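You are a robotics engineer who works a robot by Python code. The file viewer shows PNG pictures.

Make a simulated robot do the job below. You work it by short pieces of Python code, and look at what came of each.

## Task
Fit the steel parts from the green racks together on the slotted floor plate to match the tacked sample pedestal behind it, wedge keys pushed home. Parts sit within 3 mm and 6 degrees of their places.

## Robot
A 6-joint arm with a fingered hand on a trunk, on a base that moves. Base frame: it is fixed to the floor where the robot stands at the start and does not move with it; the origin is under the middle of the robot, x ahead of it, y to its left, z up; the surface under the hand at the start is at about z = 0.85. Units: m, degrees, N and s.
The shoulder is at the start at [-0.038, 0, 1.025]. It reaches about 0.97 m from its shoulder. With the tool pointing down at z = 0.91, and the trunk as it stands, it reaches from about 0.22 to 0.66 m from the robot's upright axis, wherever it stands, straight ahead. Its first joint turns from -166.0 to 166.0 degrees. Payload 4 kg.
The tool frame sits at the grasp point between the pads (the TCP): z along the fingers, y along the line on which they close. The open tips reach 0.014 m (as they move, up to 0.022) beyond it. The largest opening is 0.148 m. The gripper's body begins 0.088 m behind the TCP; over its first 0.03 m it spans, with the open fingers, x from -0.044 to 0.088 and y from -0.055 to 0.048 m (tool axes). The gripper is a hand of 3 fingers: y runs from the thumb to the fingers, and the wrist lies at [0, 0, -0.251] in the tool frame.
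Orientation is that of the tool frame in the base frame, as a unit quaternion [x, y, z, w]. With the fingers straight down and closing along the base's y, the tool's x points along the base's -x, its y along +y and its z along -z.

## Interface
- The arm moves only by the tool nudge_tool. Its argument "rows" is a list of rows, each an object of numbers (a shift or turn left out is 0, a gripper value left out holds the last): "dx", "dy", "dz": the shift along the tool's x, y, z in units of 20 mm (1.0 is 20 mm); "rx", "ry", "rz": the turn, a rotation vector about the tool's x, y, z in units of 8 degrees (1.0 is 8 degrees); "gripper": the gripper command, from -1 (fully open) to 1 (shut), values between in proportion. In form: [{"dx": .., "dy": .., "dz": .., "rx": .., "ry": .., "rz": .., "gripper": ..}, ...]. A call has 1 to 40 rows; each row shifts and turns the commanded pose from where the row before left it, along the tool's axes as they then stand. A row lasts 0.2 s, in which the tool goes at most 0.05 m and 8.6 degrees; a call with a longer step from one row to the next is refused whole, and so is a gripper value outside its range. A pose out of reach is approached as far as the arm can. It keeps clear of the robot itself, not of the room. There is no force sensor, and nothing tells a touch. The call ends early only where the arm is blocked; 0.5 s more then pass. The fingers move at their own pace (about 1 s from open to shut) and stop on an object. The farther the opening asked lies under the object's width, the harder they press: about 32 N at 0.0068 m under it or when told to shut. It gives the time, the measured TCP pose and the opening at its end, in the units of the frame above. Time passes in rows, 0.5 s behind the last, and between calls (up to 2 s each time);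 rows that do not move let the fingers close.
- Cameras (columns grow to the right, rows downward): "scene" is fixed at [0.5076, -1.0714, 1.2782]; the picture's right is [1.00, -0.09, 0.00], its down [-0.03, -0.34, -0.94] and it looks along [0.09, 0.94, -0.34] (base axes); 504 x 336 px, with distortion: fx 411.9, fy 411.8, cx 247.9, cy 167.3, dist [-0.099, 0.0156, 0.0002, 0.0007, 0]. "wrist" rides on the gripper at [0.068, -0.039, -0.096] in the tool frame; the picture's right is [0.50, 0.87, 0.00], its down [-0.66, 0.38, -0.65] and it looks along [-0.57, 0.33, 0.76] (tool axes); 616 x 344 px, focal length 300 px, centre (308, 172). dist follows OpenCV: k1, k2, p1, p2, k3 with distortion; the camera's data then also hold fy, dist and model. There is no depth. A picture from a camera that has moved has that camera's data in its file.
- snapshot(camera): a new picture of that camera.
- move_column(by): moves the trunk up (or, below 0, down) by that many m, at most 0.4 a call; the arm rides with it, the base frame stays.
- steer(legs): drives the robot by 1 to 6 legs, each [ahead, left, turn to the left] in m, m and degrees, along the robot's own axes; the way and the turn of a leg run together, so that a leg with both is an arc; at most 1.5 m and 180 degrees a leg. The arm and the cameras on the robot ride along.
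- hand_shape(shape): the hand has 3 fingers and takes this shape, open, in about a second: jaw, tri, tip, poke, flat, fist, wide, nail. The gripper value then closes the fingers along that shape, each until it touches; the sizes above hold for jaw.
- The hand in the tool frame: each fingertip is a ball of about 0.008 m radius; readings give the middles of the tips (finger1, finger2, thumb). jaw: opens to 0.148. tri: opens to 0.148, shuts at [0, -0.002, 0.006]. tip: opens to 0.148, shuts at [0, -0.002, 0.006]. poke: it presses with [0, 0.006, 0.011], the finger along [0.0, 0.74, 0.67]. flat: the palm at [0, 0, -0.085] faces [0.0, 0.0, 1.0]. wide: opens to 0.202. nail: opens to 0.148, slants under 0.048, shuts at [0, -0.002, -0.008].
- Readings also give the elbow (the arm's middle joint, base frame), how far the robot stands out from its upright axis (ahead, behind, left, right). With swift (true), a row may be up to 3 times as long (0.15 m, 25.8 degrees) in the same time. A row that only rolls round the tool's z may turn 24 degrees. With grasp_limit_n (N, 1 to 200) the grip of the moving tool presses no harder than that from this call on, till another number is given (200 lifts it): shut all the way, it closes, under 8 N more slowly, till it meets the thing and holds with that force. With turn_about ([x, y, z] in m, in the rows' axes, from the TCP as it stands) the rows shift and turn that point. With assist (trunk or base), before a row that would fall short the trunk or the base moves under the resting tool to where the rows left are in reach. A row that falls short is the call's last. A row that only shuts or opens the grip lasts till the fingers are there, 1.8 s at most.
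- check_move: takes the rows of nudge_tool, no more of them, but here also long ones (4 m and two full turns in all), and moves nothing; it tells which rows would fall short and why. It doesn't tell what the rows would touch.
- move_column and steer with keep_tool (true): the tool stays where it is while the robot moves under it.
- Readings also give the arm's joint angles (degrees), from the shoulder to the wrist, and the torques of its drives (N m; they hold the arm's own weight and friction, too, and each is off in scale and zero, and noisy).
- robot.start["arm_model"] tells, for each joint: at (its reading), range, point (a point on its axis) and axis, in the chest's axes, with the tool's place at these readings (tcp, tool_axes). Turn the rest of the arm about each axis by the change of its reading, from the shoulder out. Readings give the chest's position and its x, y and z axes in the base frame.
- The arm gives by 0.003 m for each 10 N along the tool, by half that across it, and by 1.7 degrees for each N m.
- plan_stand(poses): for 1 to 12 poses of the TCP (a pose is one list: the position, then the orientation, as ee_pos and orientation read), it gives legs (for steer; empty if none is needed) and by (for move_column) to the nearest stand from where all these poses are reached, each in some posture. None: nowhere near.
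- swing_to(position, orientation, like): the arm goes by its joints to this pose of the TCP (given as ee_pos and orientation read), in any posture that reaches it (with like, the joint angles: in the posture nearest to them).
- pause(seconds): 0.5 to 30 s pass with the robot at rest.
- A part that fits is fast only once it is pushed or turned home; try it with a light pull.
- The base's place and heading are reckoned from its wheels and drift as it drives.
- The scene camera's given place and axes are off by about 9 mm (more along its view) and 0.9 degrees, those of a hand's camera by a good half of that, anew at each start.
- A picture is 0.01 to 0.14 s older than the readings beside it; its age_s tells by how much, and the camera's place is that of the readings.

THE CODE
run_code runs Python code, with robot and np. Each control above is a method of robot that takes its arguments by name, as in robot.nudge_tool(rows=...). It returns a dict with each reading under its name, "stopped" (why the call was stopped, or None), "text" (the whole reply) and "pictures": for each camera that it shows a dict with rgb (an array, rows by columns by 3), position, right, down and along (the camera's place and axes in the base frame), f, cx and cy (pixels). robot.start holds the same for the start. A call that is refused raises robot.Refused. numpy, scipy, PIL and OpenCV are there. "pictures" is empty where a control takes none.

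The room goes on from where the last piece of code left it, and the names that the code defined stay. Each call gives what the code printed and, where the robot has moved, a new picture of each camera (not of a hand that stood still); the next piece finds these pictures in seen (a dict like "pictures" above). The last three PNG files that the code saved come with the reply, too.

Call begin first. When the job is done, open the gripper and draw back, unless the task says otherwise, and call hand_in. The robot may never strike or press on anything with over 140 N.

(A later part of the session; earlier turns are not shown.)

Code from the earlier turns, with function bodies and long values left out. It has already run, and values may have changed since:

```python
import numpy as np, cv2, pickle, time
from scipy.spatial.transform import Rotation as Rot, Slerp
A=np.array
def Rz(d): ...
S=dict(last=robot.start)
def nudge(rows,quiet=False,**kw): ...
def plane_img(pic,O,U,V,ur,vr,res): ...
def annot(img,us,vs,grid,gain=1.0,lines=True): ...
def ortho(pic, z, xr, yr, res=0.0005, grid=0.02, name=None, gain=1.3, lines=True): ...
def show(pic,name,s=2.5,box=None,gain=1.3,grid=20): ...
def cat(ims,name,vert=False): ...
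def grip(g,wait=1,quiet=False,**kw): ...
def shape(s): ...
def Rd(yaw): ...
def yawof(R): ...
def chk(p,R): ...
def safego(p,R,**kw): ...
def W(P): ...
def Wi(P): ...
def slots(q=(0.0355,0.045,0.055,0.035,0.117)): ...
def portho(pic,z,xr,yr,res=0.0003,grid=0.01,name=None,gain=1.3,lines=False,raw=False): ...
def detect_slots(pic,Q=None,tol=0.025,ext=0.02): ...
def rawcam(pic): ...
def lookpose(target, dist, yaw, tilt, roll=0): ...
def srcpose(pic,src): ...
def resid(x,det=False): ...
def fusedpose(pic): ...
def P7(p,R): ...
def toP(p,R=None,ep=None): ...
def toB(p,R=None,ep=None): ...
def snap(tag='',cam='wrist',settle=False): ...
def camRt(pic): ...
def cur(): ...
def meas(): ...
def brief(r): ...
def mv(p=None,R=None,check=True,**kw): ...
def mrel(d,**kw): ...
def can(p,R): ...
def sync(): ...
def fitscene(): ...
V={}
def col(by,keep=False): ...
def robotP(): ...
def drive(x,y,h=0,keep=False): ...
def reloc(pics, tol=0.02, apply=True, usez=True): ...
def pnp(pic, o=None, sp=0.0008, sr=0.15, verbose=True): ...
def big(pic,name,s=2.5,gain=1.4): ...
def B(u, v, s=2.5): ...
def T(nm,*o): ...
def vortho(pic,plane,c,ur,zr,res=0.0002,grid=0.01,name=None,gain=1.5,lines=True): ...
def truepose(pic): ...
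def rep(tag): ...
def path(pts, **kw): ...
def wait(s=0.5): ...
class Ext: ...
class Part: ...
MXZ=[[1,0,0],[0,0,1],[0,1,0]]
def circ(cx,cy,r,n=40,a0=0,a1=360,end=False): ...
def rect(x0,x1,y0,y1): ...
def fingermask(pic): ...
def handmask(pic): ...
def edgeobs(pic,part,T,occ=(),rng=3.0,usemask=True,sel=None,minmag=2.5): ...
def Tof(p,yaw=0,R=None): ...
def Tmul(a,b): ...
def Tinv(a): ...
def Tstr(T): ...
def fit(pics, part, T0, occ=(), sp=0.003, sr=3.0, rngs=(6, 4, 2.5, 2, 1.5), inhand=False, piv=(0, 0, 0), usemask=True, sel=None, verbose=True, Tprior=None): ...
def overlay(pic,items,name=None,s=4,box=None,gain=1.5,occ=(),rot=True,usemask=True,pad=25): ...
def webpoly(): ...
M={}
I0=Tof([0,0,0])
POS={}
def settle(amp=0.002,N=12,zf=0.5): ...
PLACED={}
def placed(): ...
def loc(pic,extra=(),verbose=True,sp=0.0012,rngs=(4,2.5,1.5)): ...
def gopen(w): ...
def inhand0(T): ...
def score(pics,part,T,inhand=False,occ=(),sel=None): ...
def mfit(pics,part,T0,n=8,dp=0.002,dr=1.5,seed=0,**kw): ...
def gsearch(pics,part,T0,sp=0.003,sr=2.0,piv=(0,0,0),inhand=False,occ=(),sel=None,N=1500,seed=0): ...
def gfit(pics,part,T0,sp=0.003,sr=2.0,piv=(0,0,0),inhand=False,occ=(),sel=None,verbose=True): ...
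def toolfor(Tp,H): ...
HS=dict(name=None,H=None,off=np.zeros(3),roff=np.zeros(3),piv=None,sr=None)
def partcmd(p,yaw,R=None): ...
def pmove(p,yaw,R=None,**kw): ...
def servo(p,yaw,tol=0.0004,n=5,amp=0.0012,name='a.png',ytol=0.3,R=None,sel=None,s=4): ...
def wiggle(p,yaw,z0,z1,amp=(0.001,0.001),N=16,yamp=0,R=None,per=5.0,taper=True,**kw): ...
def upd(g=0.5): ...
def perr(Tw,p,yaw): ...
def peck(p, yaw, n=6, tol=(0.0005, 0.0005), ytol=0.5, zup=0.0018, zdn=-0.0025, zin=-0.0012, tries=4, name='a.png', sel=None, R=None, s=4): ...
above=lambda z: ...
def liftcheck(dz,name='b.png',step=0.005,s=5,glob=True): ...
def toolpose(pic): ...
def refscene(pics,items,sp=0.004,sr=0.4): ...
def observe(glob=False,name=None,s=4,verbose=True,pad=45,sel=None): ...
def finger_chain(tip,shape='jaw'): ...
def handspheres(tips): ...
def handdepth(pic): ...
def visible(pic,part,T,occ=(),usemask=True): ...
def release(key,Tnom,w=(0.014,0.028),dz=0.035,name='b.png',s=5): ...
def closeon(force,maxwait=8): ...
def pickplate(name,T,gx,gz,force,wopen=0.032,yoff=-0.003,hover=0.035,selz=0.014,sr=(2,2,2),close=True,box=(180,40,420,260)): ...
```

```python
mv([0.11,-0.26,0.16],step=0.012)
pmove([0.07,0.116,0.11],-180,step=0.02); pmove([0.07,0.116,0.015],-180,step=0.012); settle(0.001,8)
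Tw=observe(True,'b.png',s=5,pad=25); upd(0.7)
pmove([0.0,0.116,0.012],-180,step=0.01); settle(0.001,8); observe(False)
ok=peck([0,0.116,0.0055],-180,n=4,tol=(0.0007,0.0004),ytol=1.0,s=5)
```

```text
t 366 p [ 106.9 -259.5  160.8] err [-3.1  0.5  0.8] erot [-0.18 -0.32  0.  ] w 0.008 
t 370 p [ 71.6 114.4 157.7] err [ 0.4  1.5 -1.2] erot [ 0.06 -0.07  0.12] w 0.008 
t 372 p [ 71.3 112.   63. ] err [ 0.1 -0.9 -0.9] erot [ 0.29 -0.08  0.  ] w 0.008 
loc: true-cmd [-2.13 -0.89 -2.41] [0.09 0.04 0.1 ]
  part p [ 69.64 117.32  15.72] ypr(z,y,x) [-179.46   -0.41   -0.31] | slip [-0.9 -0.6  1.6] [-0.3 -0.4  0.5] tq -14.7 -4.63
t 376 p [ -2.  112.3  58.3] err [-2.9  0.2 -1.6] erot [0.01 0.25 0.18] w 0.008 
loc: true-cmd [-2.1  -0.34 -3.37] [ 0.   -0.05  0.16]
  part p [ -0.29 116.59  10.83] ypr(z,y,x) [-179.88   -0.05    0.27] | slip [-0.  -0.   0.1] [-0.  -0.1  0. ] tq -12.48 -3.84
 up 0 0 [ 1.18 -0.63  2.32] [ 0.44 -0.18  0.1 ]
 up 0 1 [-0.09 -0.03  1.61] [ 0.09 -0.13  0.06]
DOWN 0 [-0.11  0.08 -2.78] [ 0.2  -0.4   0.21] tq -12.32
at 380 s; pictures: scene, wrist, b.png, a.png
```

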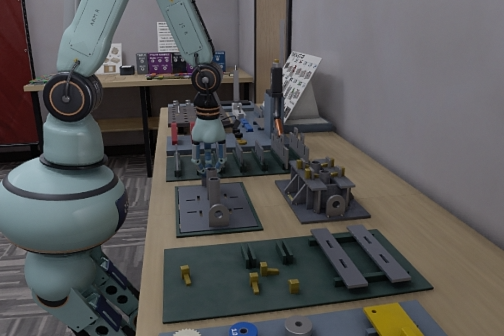

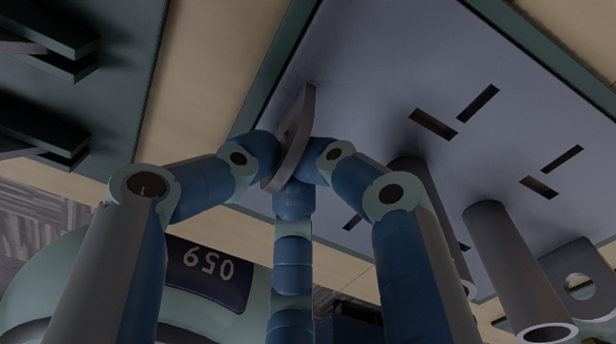

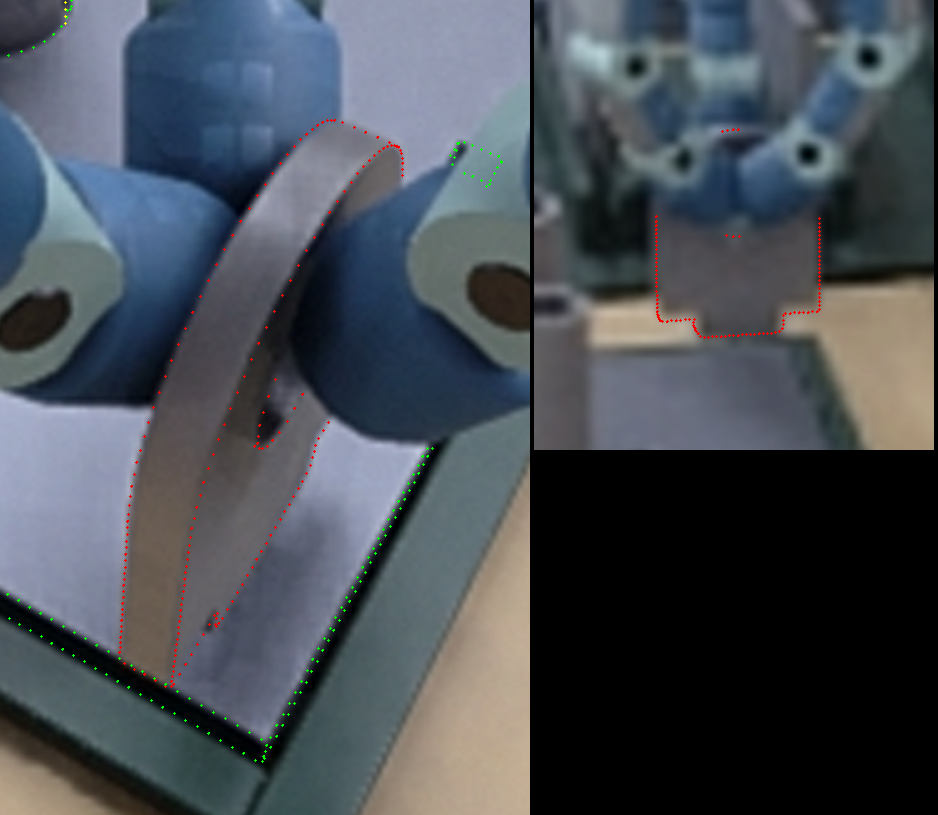

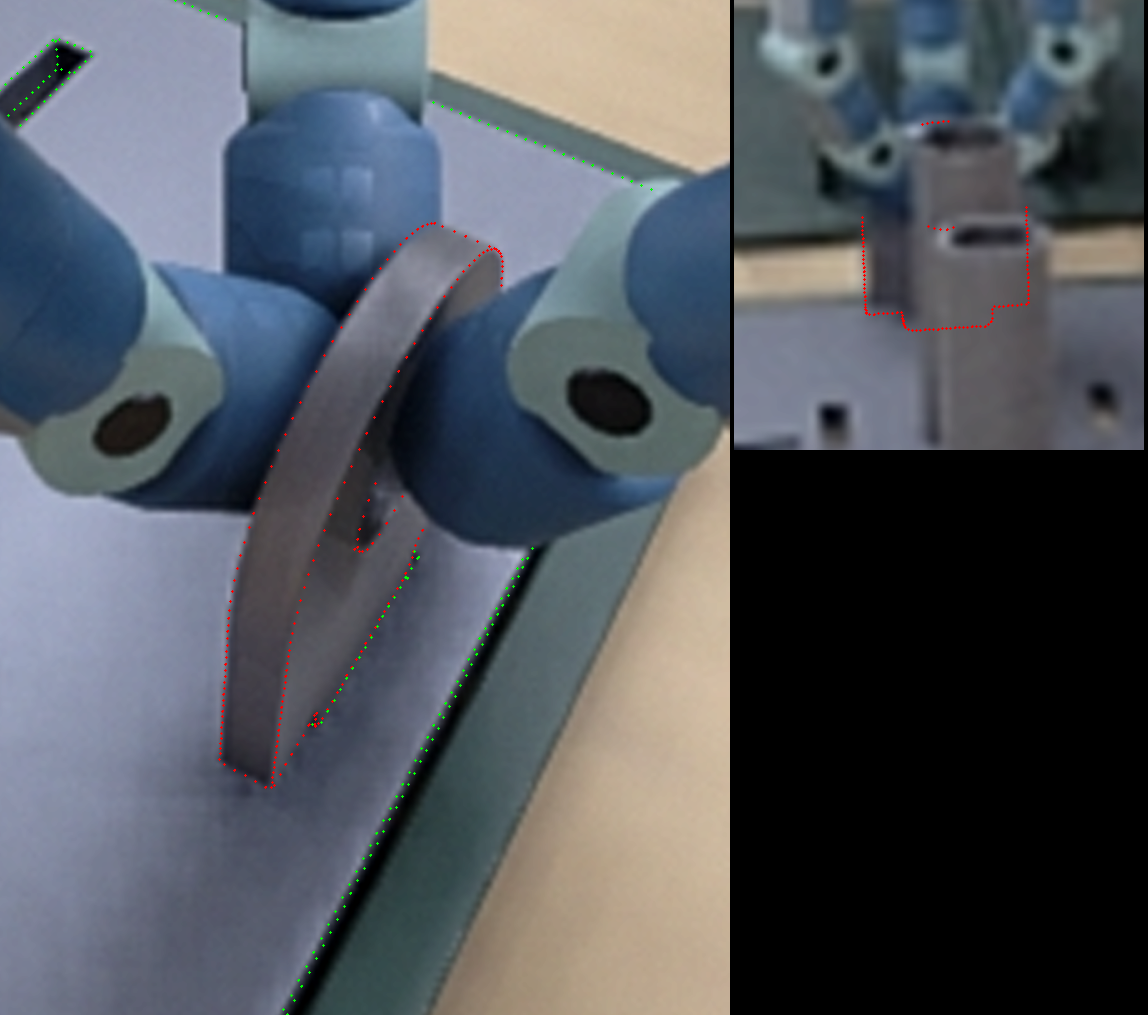

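```python
wiggle([0,0.116],-180,0.003,-0.001,(0.0004,0.0004),8)
Tw=observe(False,None)
if Tw[0][2]<0.001:
    release('lug2',Tof([0,0.116,0],-180),name='a.png',s=4)
    mv(cur()[0]*[1,1,0]+[0,0,0.15]); grip(-1)
    mv([-0.06,0.27,0.15],-90,step=0.02); V['G2']=snap('gus',settle=True)
    mv([-0.085,0.27,0.10],-30,step=0.02); V['G3']=snap('gus',settle=True)
    big(V['G2'],'b.png');big(V['G3'],'c.png')
```

```text
loc: true-cmd [-1.8  -0.97 -1.25] [-0.06 -0.03  0.06]
  part p [  0.49 115.76  -0.36] ypr(z,y,x) [-180.      0.04   -0.12] | slip [-0.  -0.4  0.1] [-0.4 -0.   0.3] tq -12.4 -3.56
t 385 p [ -0.2 110.3  80.9] err [-1.6 -1.2 -0.7] erot [-0.21 -0.17 -0.22] w 0.0288 
loc: true-cmd [-2.09 -0.93 -1.8 ] [-0.09 -0.    0.02]
fit p [  0.62 116.08  -0.24] ypr(z,y,x) [179.89   0.21  -0.23] n [185, 68] rms 0.19 sd [0.46 0.19 0.55] [0.27 0.9  0.2 ]
t 386 p [ -2.5 110.3 149.6] err [-3.9 -1.2 -0.4] erot [-0.21 -0.17 -0.22] w 0.0288 
g -1 w 0.1477 tips [[0.0715, 0.0409, 0.0063], [-0.071, 0.0413, 0.006], [-0.0004, -0.0823, 0.0065]] None
t 391 p [-59.4 267.6 146.1] err [ 0.6 -2.4 -3.9] erot [-0.32  0.01  0.03] w 0.1477 
t 393 p [-87.  269.1  98.5] err [-2.  -0.9 -1.5] erot [-0.15  0.29  0.02] w 0.1477
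at 394 s; pictures: scene, wrist, a.png, b.png, c.png
```

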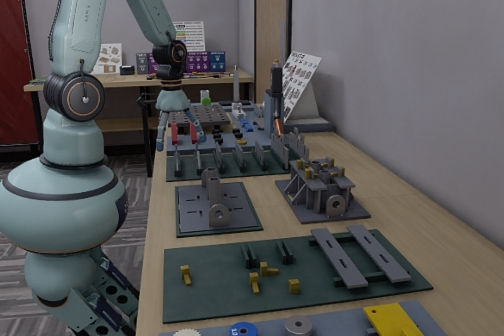

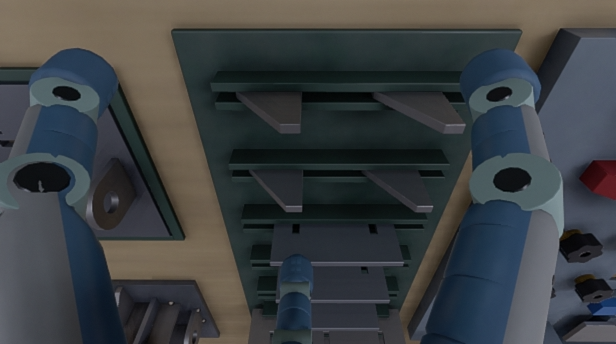

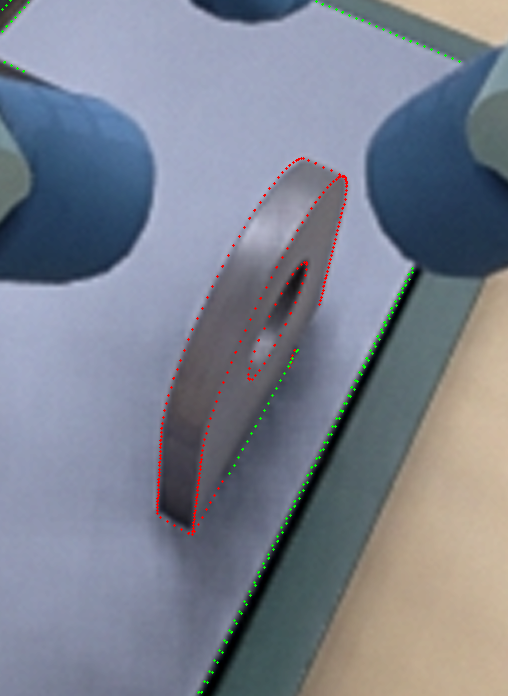

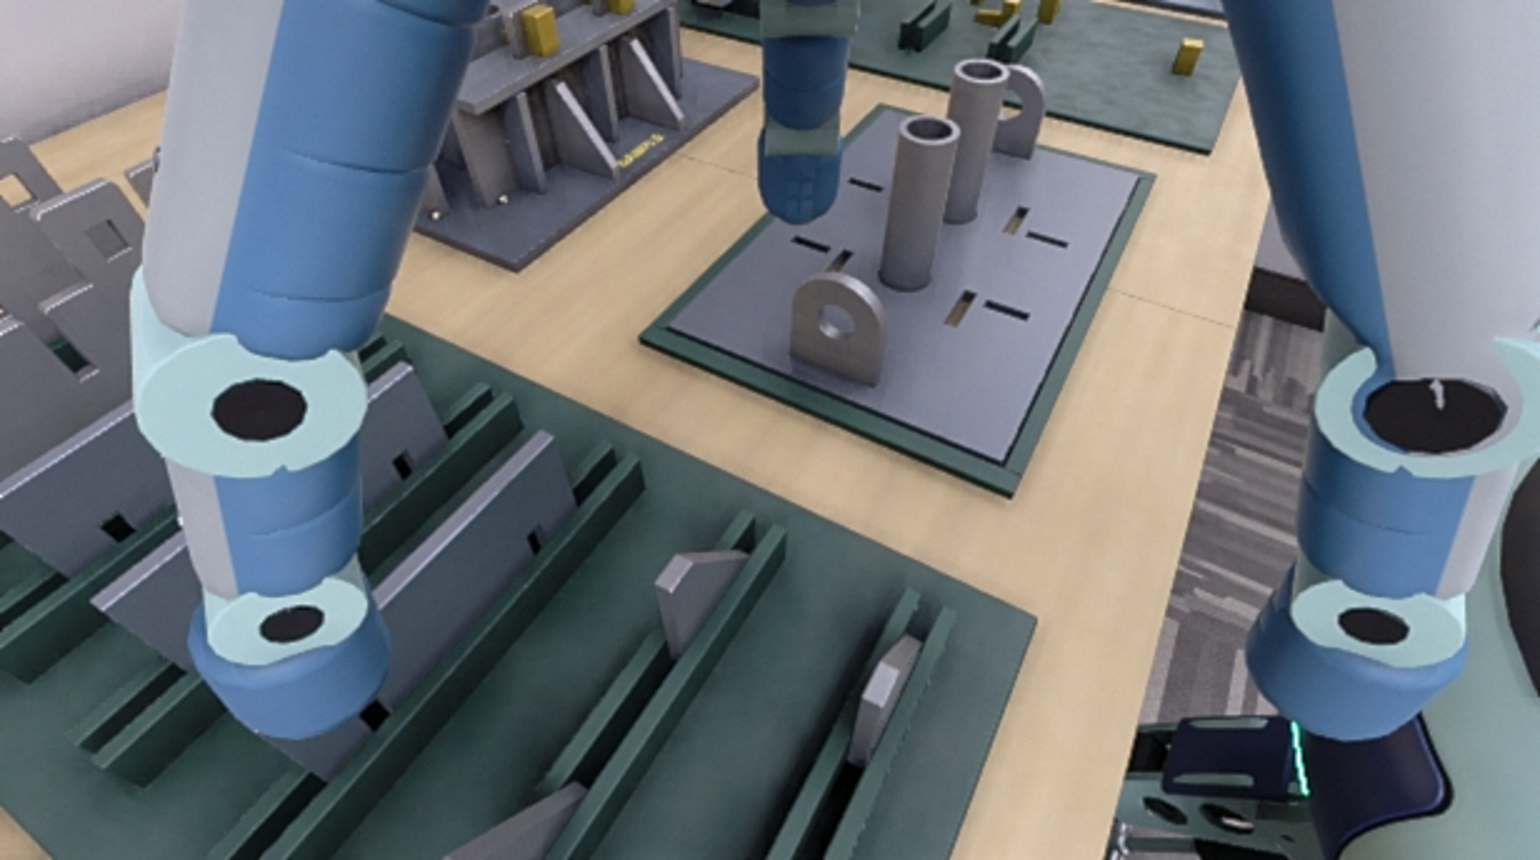

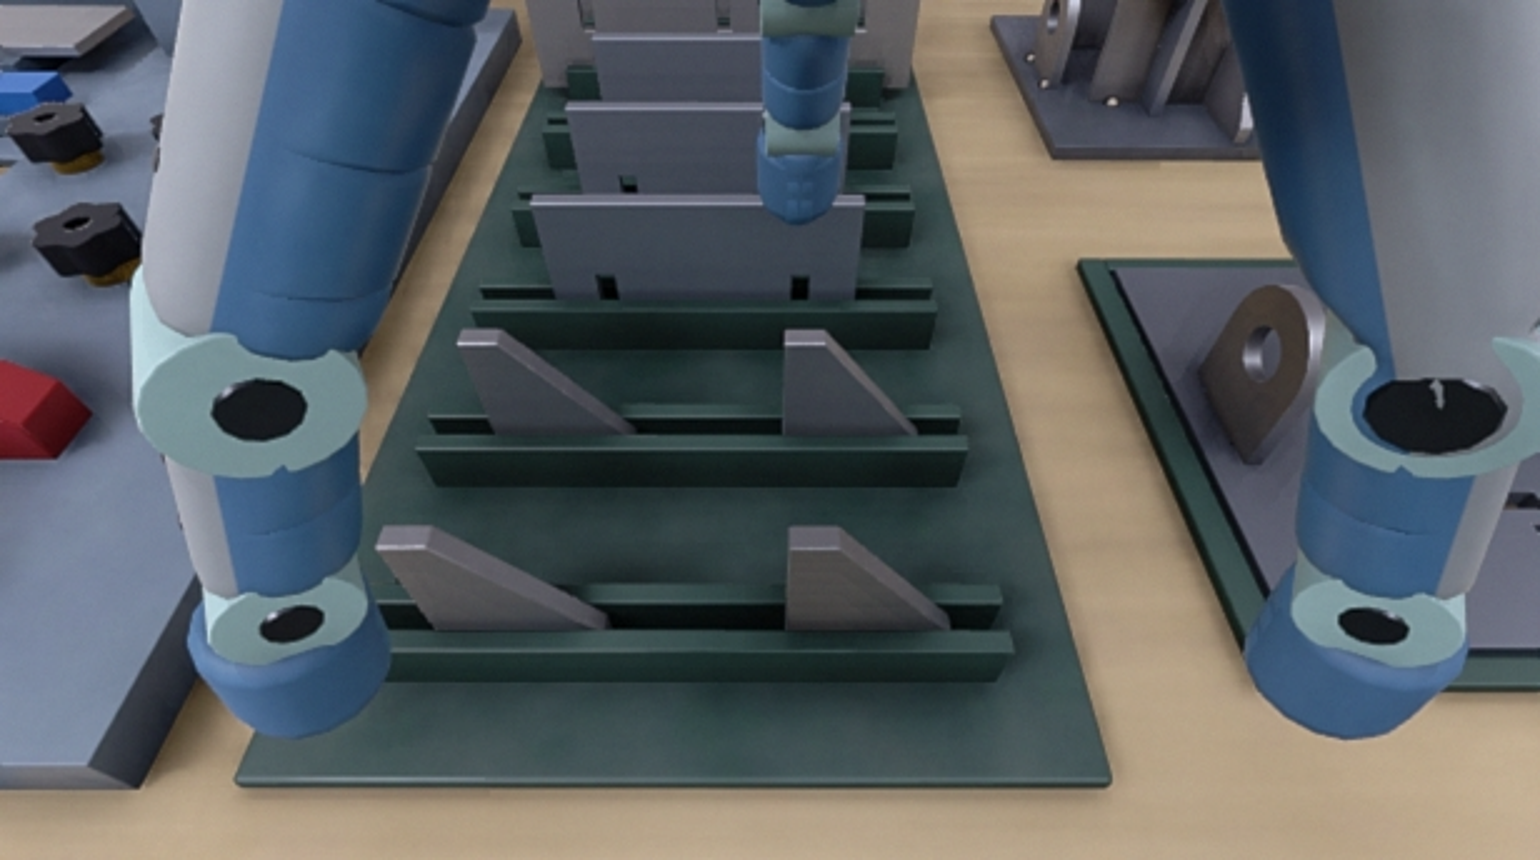

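```python
G2,G3=V['G2'],V['G3']; loc(G2)
T('g near R top front',(G3,(789,547)),(G2,(882,707)))
T('g far R top front',(G3,(784,346)),(G2,(671,593)))
a=vortho(G3,'x',-0.023,(0.21,0.38),(0.0,0.07),0.00012,0.005,None,lines=False,gain=1.8)
b=vortho(G2,'y',0.034+0.003,(0.175,0.245),(-0.005,0.065),0.00012,0.005,None,lines=False,gain=1.8)
c=vortho(V['L3'],'y',0.034+0.003,(0.175,0.245),(-0.005,0.065),0.00012,0.005,None,lines=False,gain=1.8)
cat([a,cat([b,c],None)],'a.png',True)
```

```text
loc: true-cmd [-1.03 -1.58 -4.09] [-0.05 -0.07  0.1 ]
g near R top front [-87.7 272.7  58. ] [[0.2, -0.2], [0.0, 0.3]]
g far R top front [-24.  272.9  57.7] [[0.2, -0.1], [-0.0, 0.2]]
at 394 s; pictures: a.png
```

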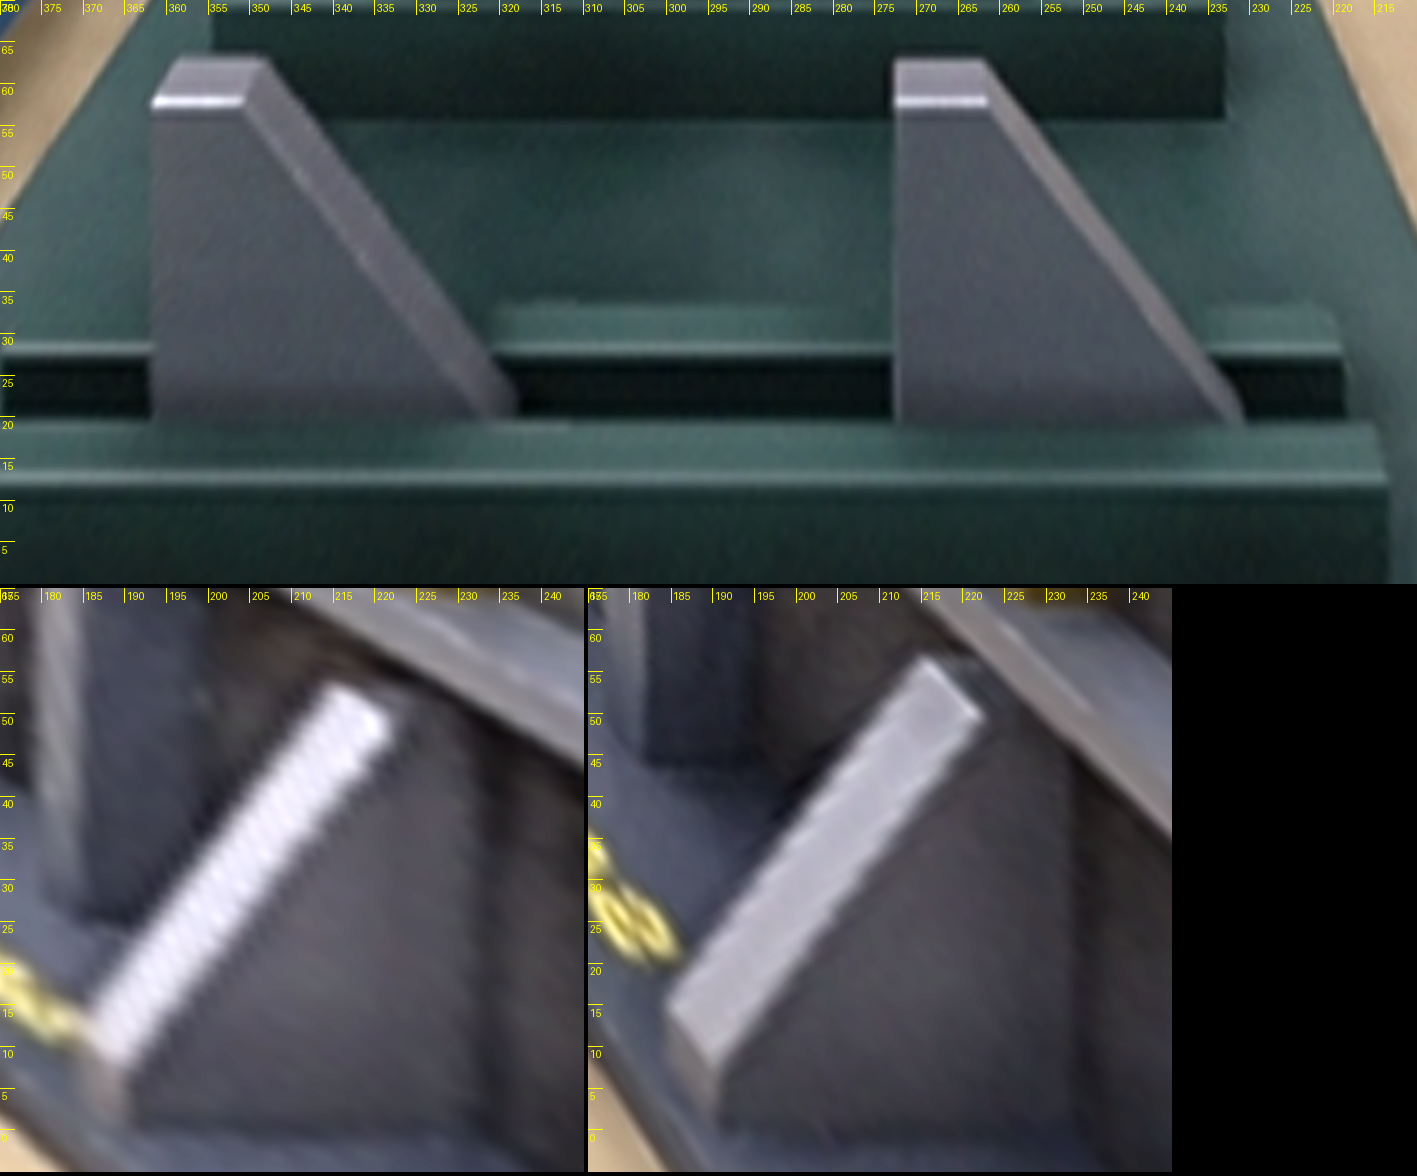

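```python
M['gus']=Part([Ext([[[-17,0],[-11,0],[-11,-4],[-9.5,-5.5],[9.5,-5.5],[11,-4],[11,0],[25,0],[25,8],[-7,50],[-17,50]]],-3,3,MXZ)],sp=0.0012)
pics=[G3,V['L1'],V['L2']]
for k,(x_,y_) in dict(gus1=(-0.085,0.2555),gus2=(-0.085,0.3445),gus3=(-0.021,0.2555),gus4=(-0.021,0.3445)).items():
    POS[k]=gfit(pics,M['gus'],Tof([x_,y_,0.0065],-90),sp=0.0012,sr=0.7,sel=above(0.014))
mv([-0.08,0.257,0.11],-90,step=0.015)
HS['yaw']=-90; pickplate('gus',POS['gus1'],-0.002,0.023,8,yoff=-0.0035,hover=0.045,close=False,box=(200,60,400,260))
```

```text
fit p [-84.92 255.61   9.32] ypr(z,y,x) [-90.53   0.06   1.05] n [158, 125, 0] rms 0.22 sd [0.22 0.3  0.36] [0.47 0.36 0.48]
fit p [-85.96 343.96   9.59] ypr(z,y,x) [-89.58   0.1   -0.32] n [132, 129, 59] rms 0.26 sd [0.33 0.29 0.2 ] [0.39 0.46 0.32]
fit p [-20.04 254.95   7.81] ypr(z,y,x) [-89.68   0.68   0.69] n [137, 132, 127] rms 0.16 sd [0.25 0.27 0.19] [0.42 0.36 0.38]
fit p [-20.44 344.13   8.3 ] ypr(z,y,x) [-89.8    0.31   0.49] n [131, 126, 130] rms 0.23 sd [0.32 0.25 0.21] [0.39 0.48 0.34]
t 396 p [-81.7 256.1 109.3] err [-1.7 -0.9 -0.7] erot [-0.24  0.09  0.19] w 0.1477 
t 399 p [-83.1 256.4  82.1] err [-1.3 -1.1 -1.3] erot [-0.32  0.18  0.15] w 0.0324 
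fit p [-84.26 255.76   9.43] ypr(z,y,x) [-90.59  -0.08   0.29] n [159] rms 0.15 sd [0.4  0.27 0.66] [0.43 0.29 0.48]
t 403 p [-80.4 257.2  36.3] err [ 0.4 -0.5 -2.2] erot [-0.24  0.09  0.21] w 0.0324 
grip point in tool [ 0.2 -4.6  5.6]
grip point in tool [-0.7 -3.9  5.5]
at 405 s; pictures: scene, wrist, a.png
```

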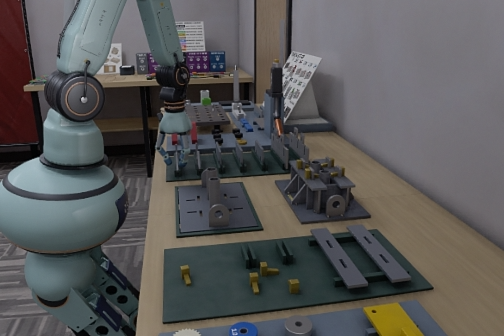

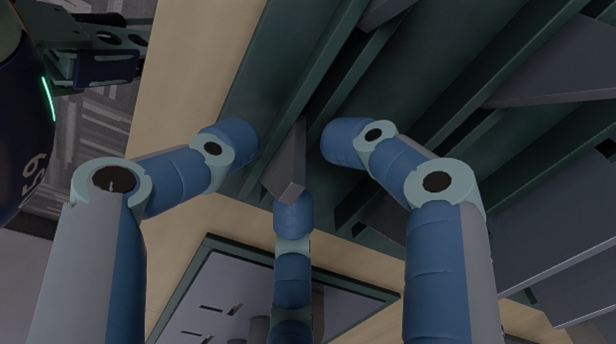

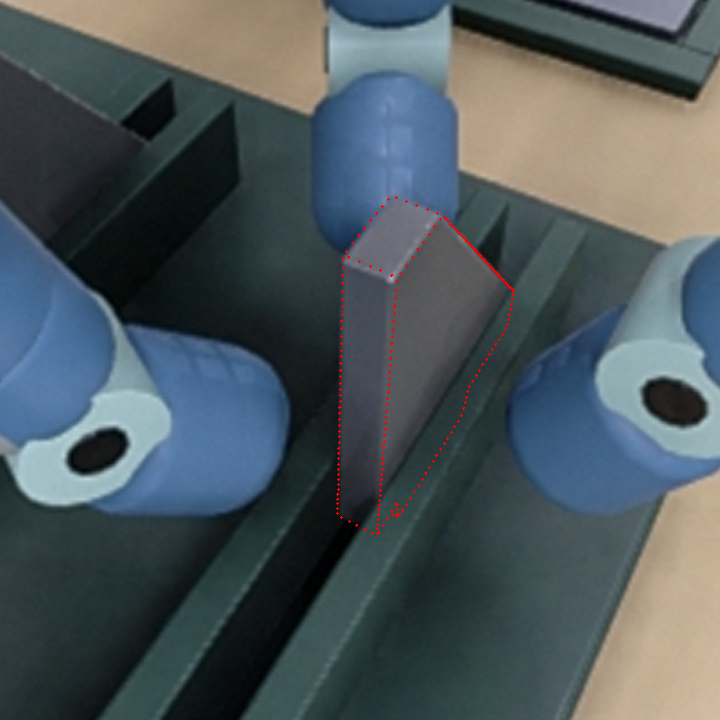

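```python
grip(gopen(0.018),quiet=True); closeon(8)
a=liftcheck(0.025,'c.png',s=6,step=0.004)
```

```text
closed w 0.0055 [[0.0071, 0.0047, 0.0047], [-0.0053, 0.005, 0.0044], [0.0004, -0.0116, 0.0058]]
t 410 p [-82.7 259.   62. ] err [-1.   1.1 -1.8] erot [-0.16  0.01  0.21] w 0.0045 
fit p [-3.04 -2.69 29.7 ] ypr(z,y,x) [ 179.66    0.   -175.15] n [147] rms 0.19 sd [0.56 0.14 0.72] [0.18 0.42 0.72]
[[0.0071, 0.0047, 0.0047], [-0.0053, 0.005, 0.0044], [-0.0002, -0.0131, 0.0054]] [-0.94, -9.72, -1.19, -3.18, 0.24, 0.14, 0.08]
at 410 s; pictures: scene, wrist, c.png
```

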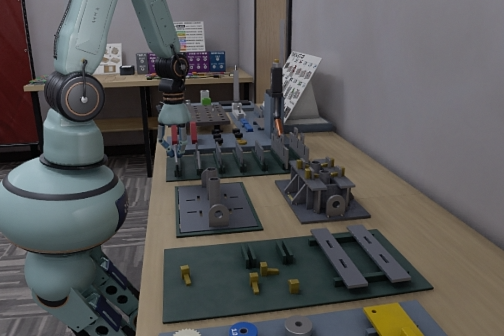

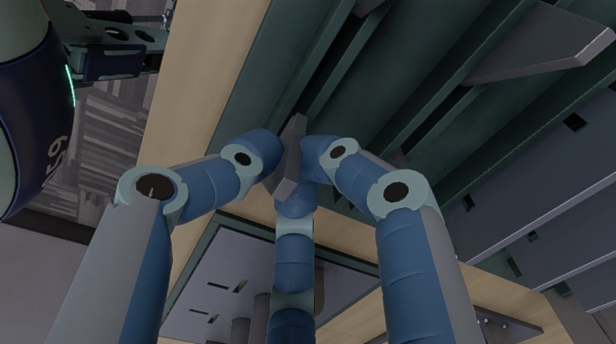

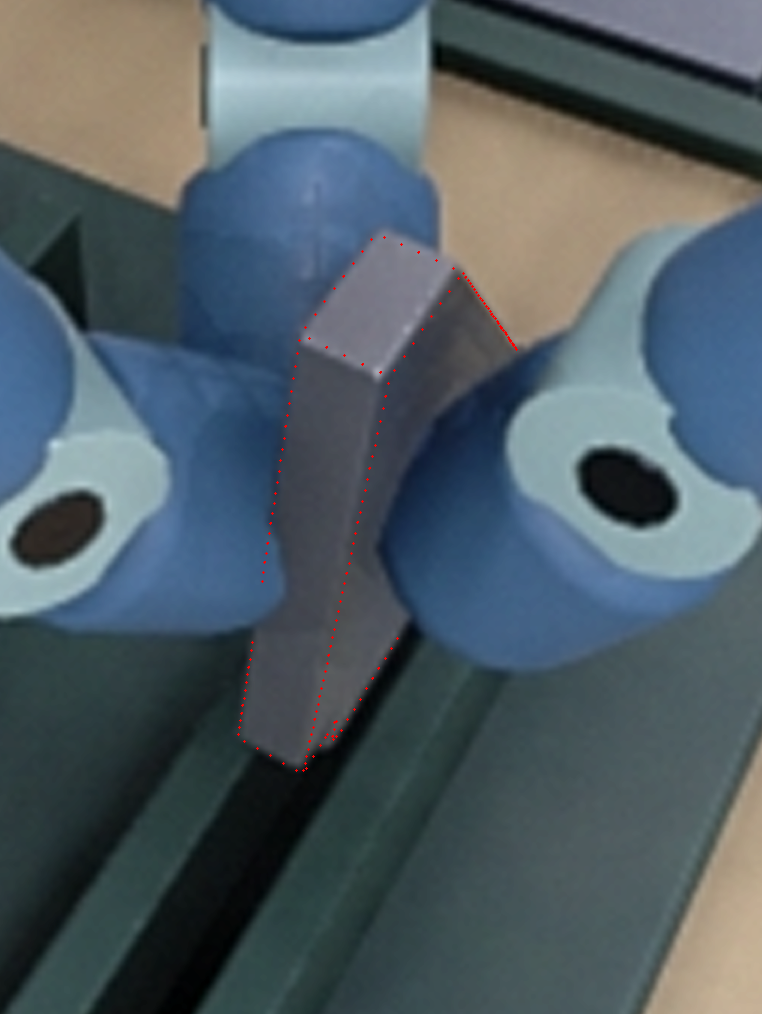

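```python
def sdist(part,T,Pw):
    P=(Pw-T[0])@T[1]; best=np.full(len(P),9.)
    for e in part.exts:
        q=P@e.M; cnt=(e.polys[0]*1e3).astype(np.float32)
        d2=A([-cv2.pointPolygonTest(cnt,(float(a_*1e3),float(b_*1e3)),True) for a_,b_ in q[:,:2]])*1e-3
        dz=np.maximum(e.c0-q[:,2],q[:,2]-e.c1)
        best=np.minimum(best,np.where((d2<0)&(dz<0),np.maximum(d2,dz),np.hypot(np.maximum(d2,0),np.maximum(dz,0))))
    return best
def tipsfor(w):
    r=w/2+0.008; return [[0.866*r,0.5*r,0.006],[-0.866*r,0.5*r,0.006],[0,-r,0.006]]
def clearance(tp,tR,tips=None,items=None,n=3):
    Ls=handspheres(S['last']['fingertips'] if tips is None else tips); Pw=tR.apply(Ls[:,:3])+tp; out=[]
    for k,Tq in (items or PLACED).items():
        d=sdist(M[k.rstrip('0123456789ABCD')],Tq,Pw)-Ls[:,3]; i=d.argmin(); out.append((round(d[i]*1e3,1),k,'f%d.%.1f'%(i//36,(i%36)/12)))
    return [(float(a_),b_,c_) for a_,b_,c_ in sorted(out)[:n]]
for p,yaw in (([0.0556,0.035,0],0),([0.0556,-0.035,0],0)):
    print(clearance(*partcmd(p,yaw)),clearance(*partcmd(p,yaw),tips=tipsfor(0.028)))
mv(cur()[0]*[1,1,0]+[0,0,0.135],step=0.012)
pmove([0.065,0.035,0.10],0,step=0.02); pmove([0.058,0.035,0.014],0,step=0.01); settle(0.001,8)
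Tw=observe(True,'b.png',s=6,pad=25); upd(0.7)
```

```text
[(12.4, 'tube1', 'f0.1.8'), (39.8, 'tube2', 'f2.1.9'), (40.7, 'lug2', 'f0.1.9')] [(11.6, 'tube1', 'f0.1.2'), (36.1, 'lug2', 'f0.1.8'), (37.2, 'tube2', 'f2.1.9')]
[(12.1, 'tube2', 'f0.1.8'), (18.2, 'tube1', 'f0.1.9'), (51.5, 'lug1', 'f2.1.5')] [(11.3, 'tube2', 'f0.1.2'), (11.6, 'tube1', 'f0.1.9'), (47.3, 'lug1', 'f2.1.2')]
t 412 p [-83.  259.6 132.9] err [-1.3  1.6 -2.1] erot [-0.24  0.09  0.21] w 0.0045 
t 415 p [ 65.8  40.8 130. ] err [ 1.6 -0.  -1.3] erot [-0.13  0.58  0.  ] w 0.0045 
t 417 p [57.9 41.  45.4] err [0.7 0.2 0.1] erot [-0.38  0.13  0.02] w 0.0045 
loc: true-cmd [-0.33  1.16 -1.2 ] [-0.02 -0.01  0.08]
  part p [60.01 36.79 14.22] ypr(z,y,x) [-0.28  0.73 -0.53] | slip [ 0.2  0.2 -0.4] [-0.2  0.6 -0.2] tq -14.86 -4.04
at 419 s; pictures: scene, wrist, b.png
```

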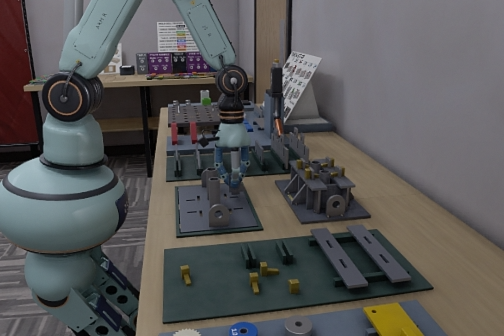

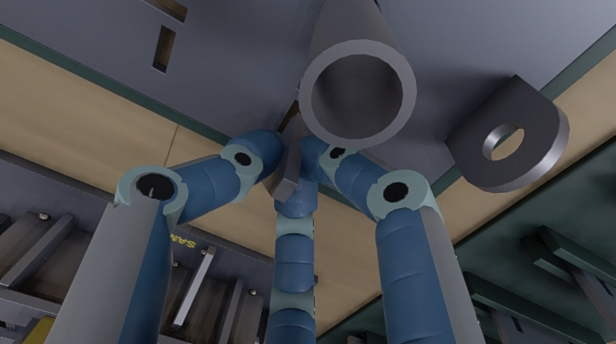

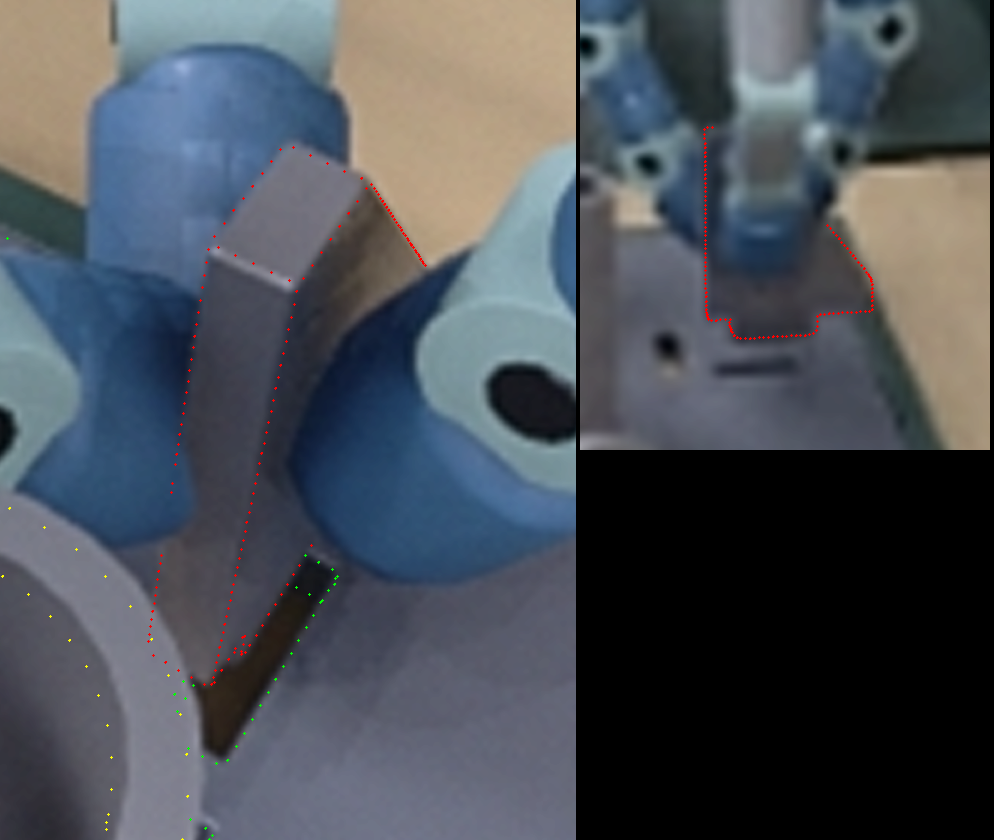

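```python
def insert(key,p,yaw,tol=(0.0007,0.0004),ytol=1.2,w=(0.014,0.026),dz=0.045,n=5,tab=0.0055):
    p=A(p,float)
    ok=peck(p+[0,0,tab],yaw,n=n,tol=tol,ytol=ytol,s=5)
    if not ok: return False
    wiggle(p,yaw,p[2]+tab-0.0025,p[2]-0.001,(0.0004,0.0004),8)
    Tw=observe(False,'a.png',s=5,pad=25)
    if Tw[0][2]>p[2]+0.0012:
        wiggle(p,yaw,p[2],p[2]-0.001,(0.0006,0.0006),8); Tw=observe(True,'a.png',s=5,pad=25)
    if Tw[0][2]<p[2]+0.0012:
        release(key,Tof(p,yaw),w=w,dz=dz,name='b.png',s=4); return True
    return False
print(insert('gus1',[0.0556,0.035,0],0))
```

```text
up 0 0 [-0.09  0.96  2.62] [-0.24  0.18 -0.3 ]
 up 0 1 [0.29 0.6  1.81] [-0.25  0.33 -0.05]
 up 0 2 [0.04 0.07 1.24] [ 0.25  0.06 -0.07]
DOWN 0 [ 0.17  0.15 -1.69] [ 0.38  0.22 -0.31] tq -14.6
loc: true-cmd [-0.54  0.73 -0.14] [-0.21  0.2   0.24]
  part p [55.86 34.15 -0.32] ypr(z,y,x) [-0.2   0.48  0.26] | slip [ 0.2 -0.  -0. ] [ 0.3  0.2 -0.4] tq -14.15 -3.08
t 427 p [51.2 36.9 74.9] err [-1.2 -1.4 -0.3] erot [-0.48  0.41  0.18] w 0.0268 
loc: true-cmd [-1.21 -0.49 -0.88] [-0.05 -0.05  0.05]
fit p [56.1 34.8  0.7] ypr(z,y,x) [ 0.27 -0.73 -0.06] n [188, 103] rms 0.18 sd [0.32 0.25 0.49] [0.5  0.34 0.62]
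True
at 427 s; pictures: scene, wrist, a.png, b.png
```

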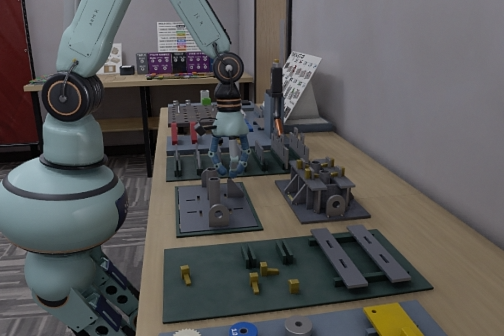

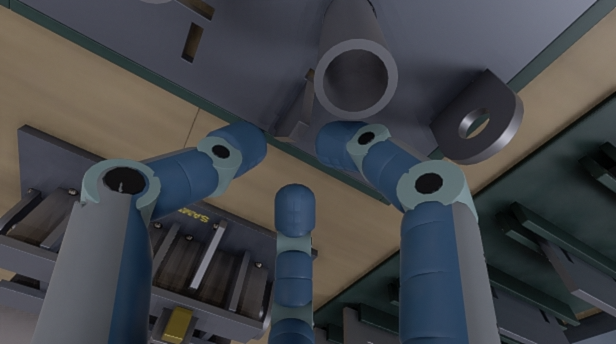

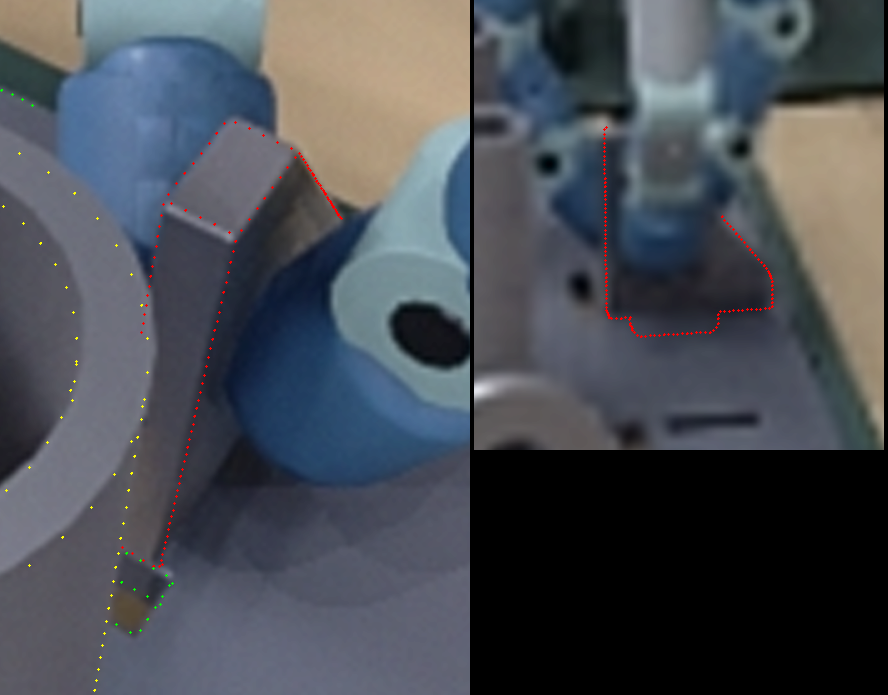

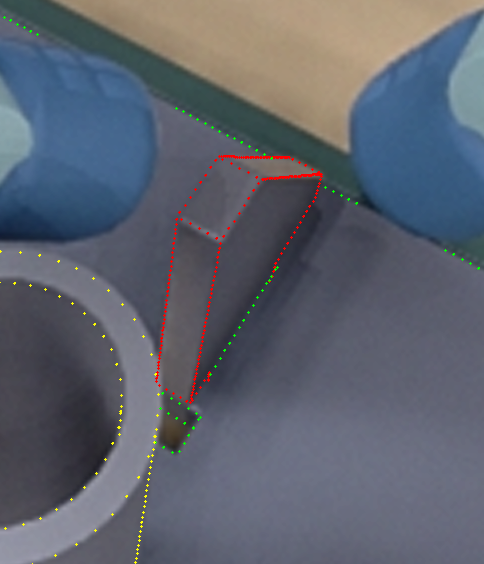

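```python
def fetchgus(k):
    mv(cur()[0]*[1,1,0]+[0,0,0.135],step=0.02)
    mv([POS[k][0][0]+0.004,POS[k][0][1]+0.002,0.135],-90,step=0.025)
    HS['yaw']=-90; pickplate('gus',POS[k],-0.002,0.023,8,yoff=-0.0035,hover=0.05,box=(200,60,400,260))
    a=liftcheck(0.025,'c.png',s=4,step=0.004)
    return 0.002<S['last']['gripper_width']<0.012
def carrygus(p,yaw):
    p=A(p,float); print(clearance(*partcmd(p,yaw)),clearance(*partcmd(p,yaw),tips=tipsfor(0.028)))
    assert clearance(*partcmd(p,yaw))[0][0]>3
    mv(cur()[0]*[1,1,0]+[0,0,0.135],step=0.012); o=Rz(yaw).apply([1,0,0])
    pmove(p+0.008*o+[0,0,0.10],yaw,step=0.02); pmove(p+0.002*o+[0,0,0.014],yaw,step=0.01); settle(0.001,8)
    Tw=observe(True,'b.png',s=6,pad=25); upd(0.7)
if fetchgus('gus2'): carrygus([0.0556,-0.035,0],0)
```

```text
t 428 p [ 52.6  37.7 133.3] err [ 0.2 -0.6 -1.7] erot [-0.48  0.3   0.18] w 0.0268 
t 431 p [-81.8 346.2 133.9] err [ 0.1  0.2 -1.1] erot [-0.4   0.1  -0.05] w 0.0268 
t 433 p [-83.2 346.2  86.2] err [-0.9  0.3 -2.4] erot [-0.39  0.26  0.1 ] w 0.0326 
fit p [-85.1  345.91   9.46] ypr(z,y,x) [-89.69   0.22   0.4 ] n [149] rms 0.12 sd [0.39 0.26 0.66] [0.41 0.3  0.48]
t 437 p [-82.9 348.3  37.8] err [-1.1  0.5 -0.7] erot [-0.39  0.26  0.21] w 0.0326 
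grip point in tool [ 0.3 -2.8  5.4]
closed w 0.0083 [[0.0046, 0.005, 0.0052], [-0.0072, 0.0045, 0.0046], [0.0003, -0.0135, 0.0055]]
fit p [-2.51 -2.16 28.49] ypr(z,y,x) [ 179.93   -0.08 -174.85] n [107] rms 0.19 sd [0.8  0.51 0.85] [0.75 0.79 1.35]
t 444 p [-82.3 348.   61.4] err [-0.5  0.2 -2.1] erot [-0.39  0.26  0.21] w 0.0083 
fit p [-1.87 -3.24 29.05] ypr(z,y,x) [-179.06   -1.64 -175.02] n [147] rms 0.18 sd [0.57 0.16 0.73] [0.19 0.47 0.64]
[[0.0046, 0.005, 0.0052], [-0.0072, 0.0045, 0.0046], [0.0003, -0.0135, 0.0055]] [-2.01, -11.93, -1.21, -3.6, 0.11, 0.01, 0.11]
[(9.0, 'tube2', 'f0.1.9'), (19.3, 'tube1', 'f0.2.2'), (35.3, 'gus1', 'f0.1.6')] [(7.8, 'tube2', 'f0.1.3'), (13.8, 'tube1', 'f0.1.9'), (36.7, 'gus1', 'f0.1.5')]
t 446 p [-82.  349.1 135. ] err [-0.2  1.3 -0. ] erot [-0.32  0.18  0.13] w 0.0083 
t 451 p [ 60.3 -30.  129.7] err [-1.3  0.8  0.2] erot [-0.08  0.2   0.  ] w 0.0081 
t 453 p [ 55.2 -29.4  44.6] err [-0.4  1.4  1.1] erot [-0.08  0.2   0.  ] w 0.0081 
loc: true-cmd [-0.54  1.46 -1.39] [-0.05  0.08  0.14]
  part p [ 58.68 -34.92  11.69] ypr(z,y,x) [ 0.13  0.73 -0.98] | slip [ 0.9 -0.  -1.8] [-1.3  0.7  0.1] tq -15.34 -3.8
at 455 s; pictures: scene, wrist, a.png, c.png, b.png
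```

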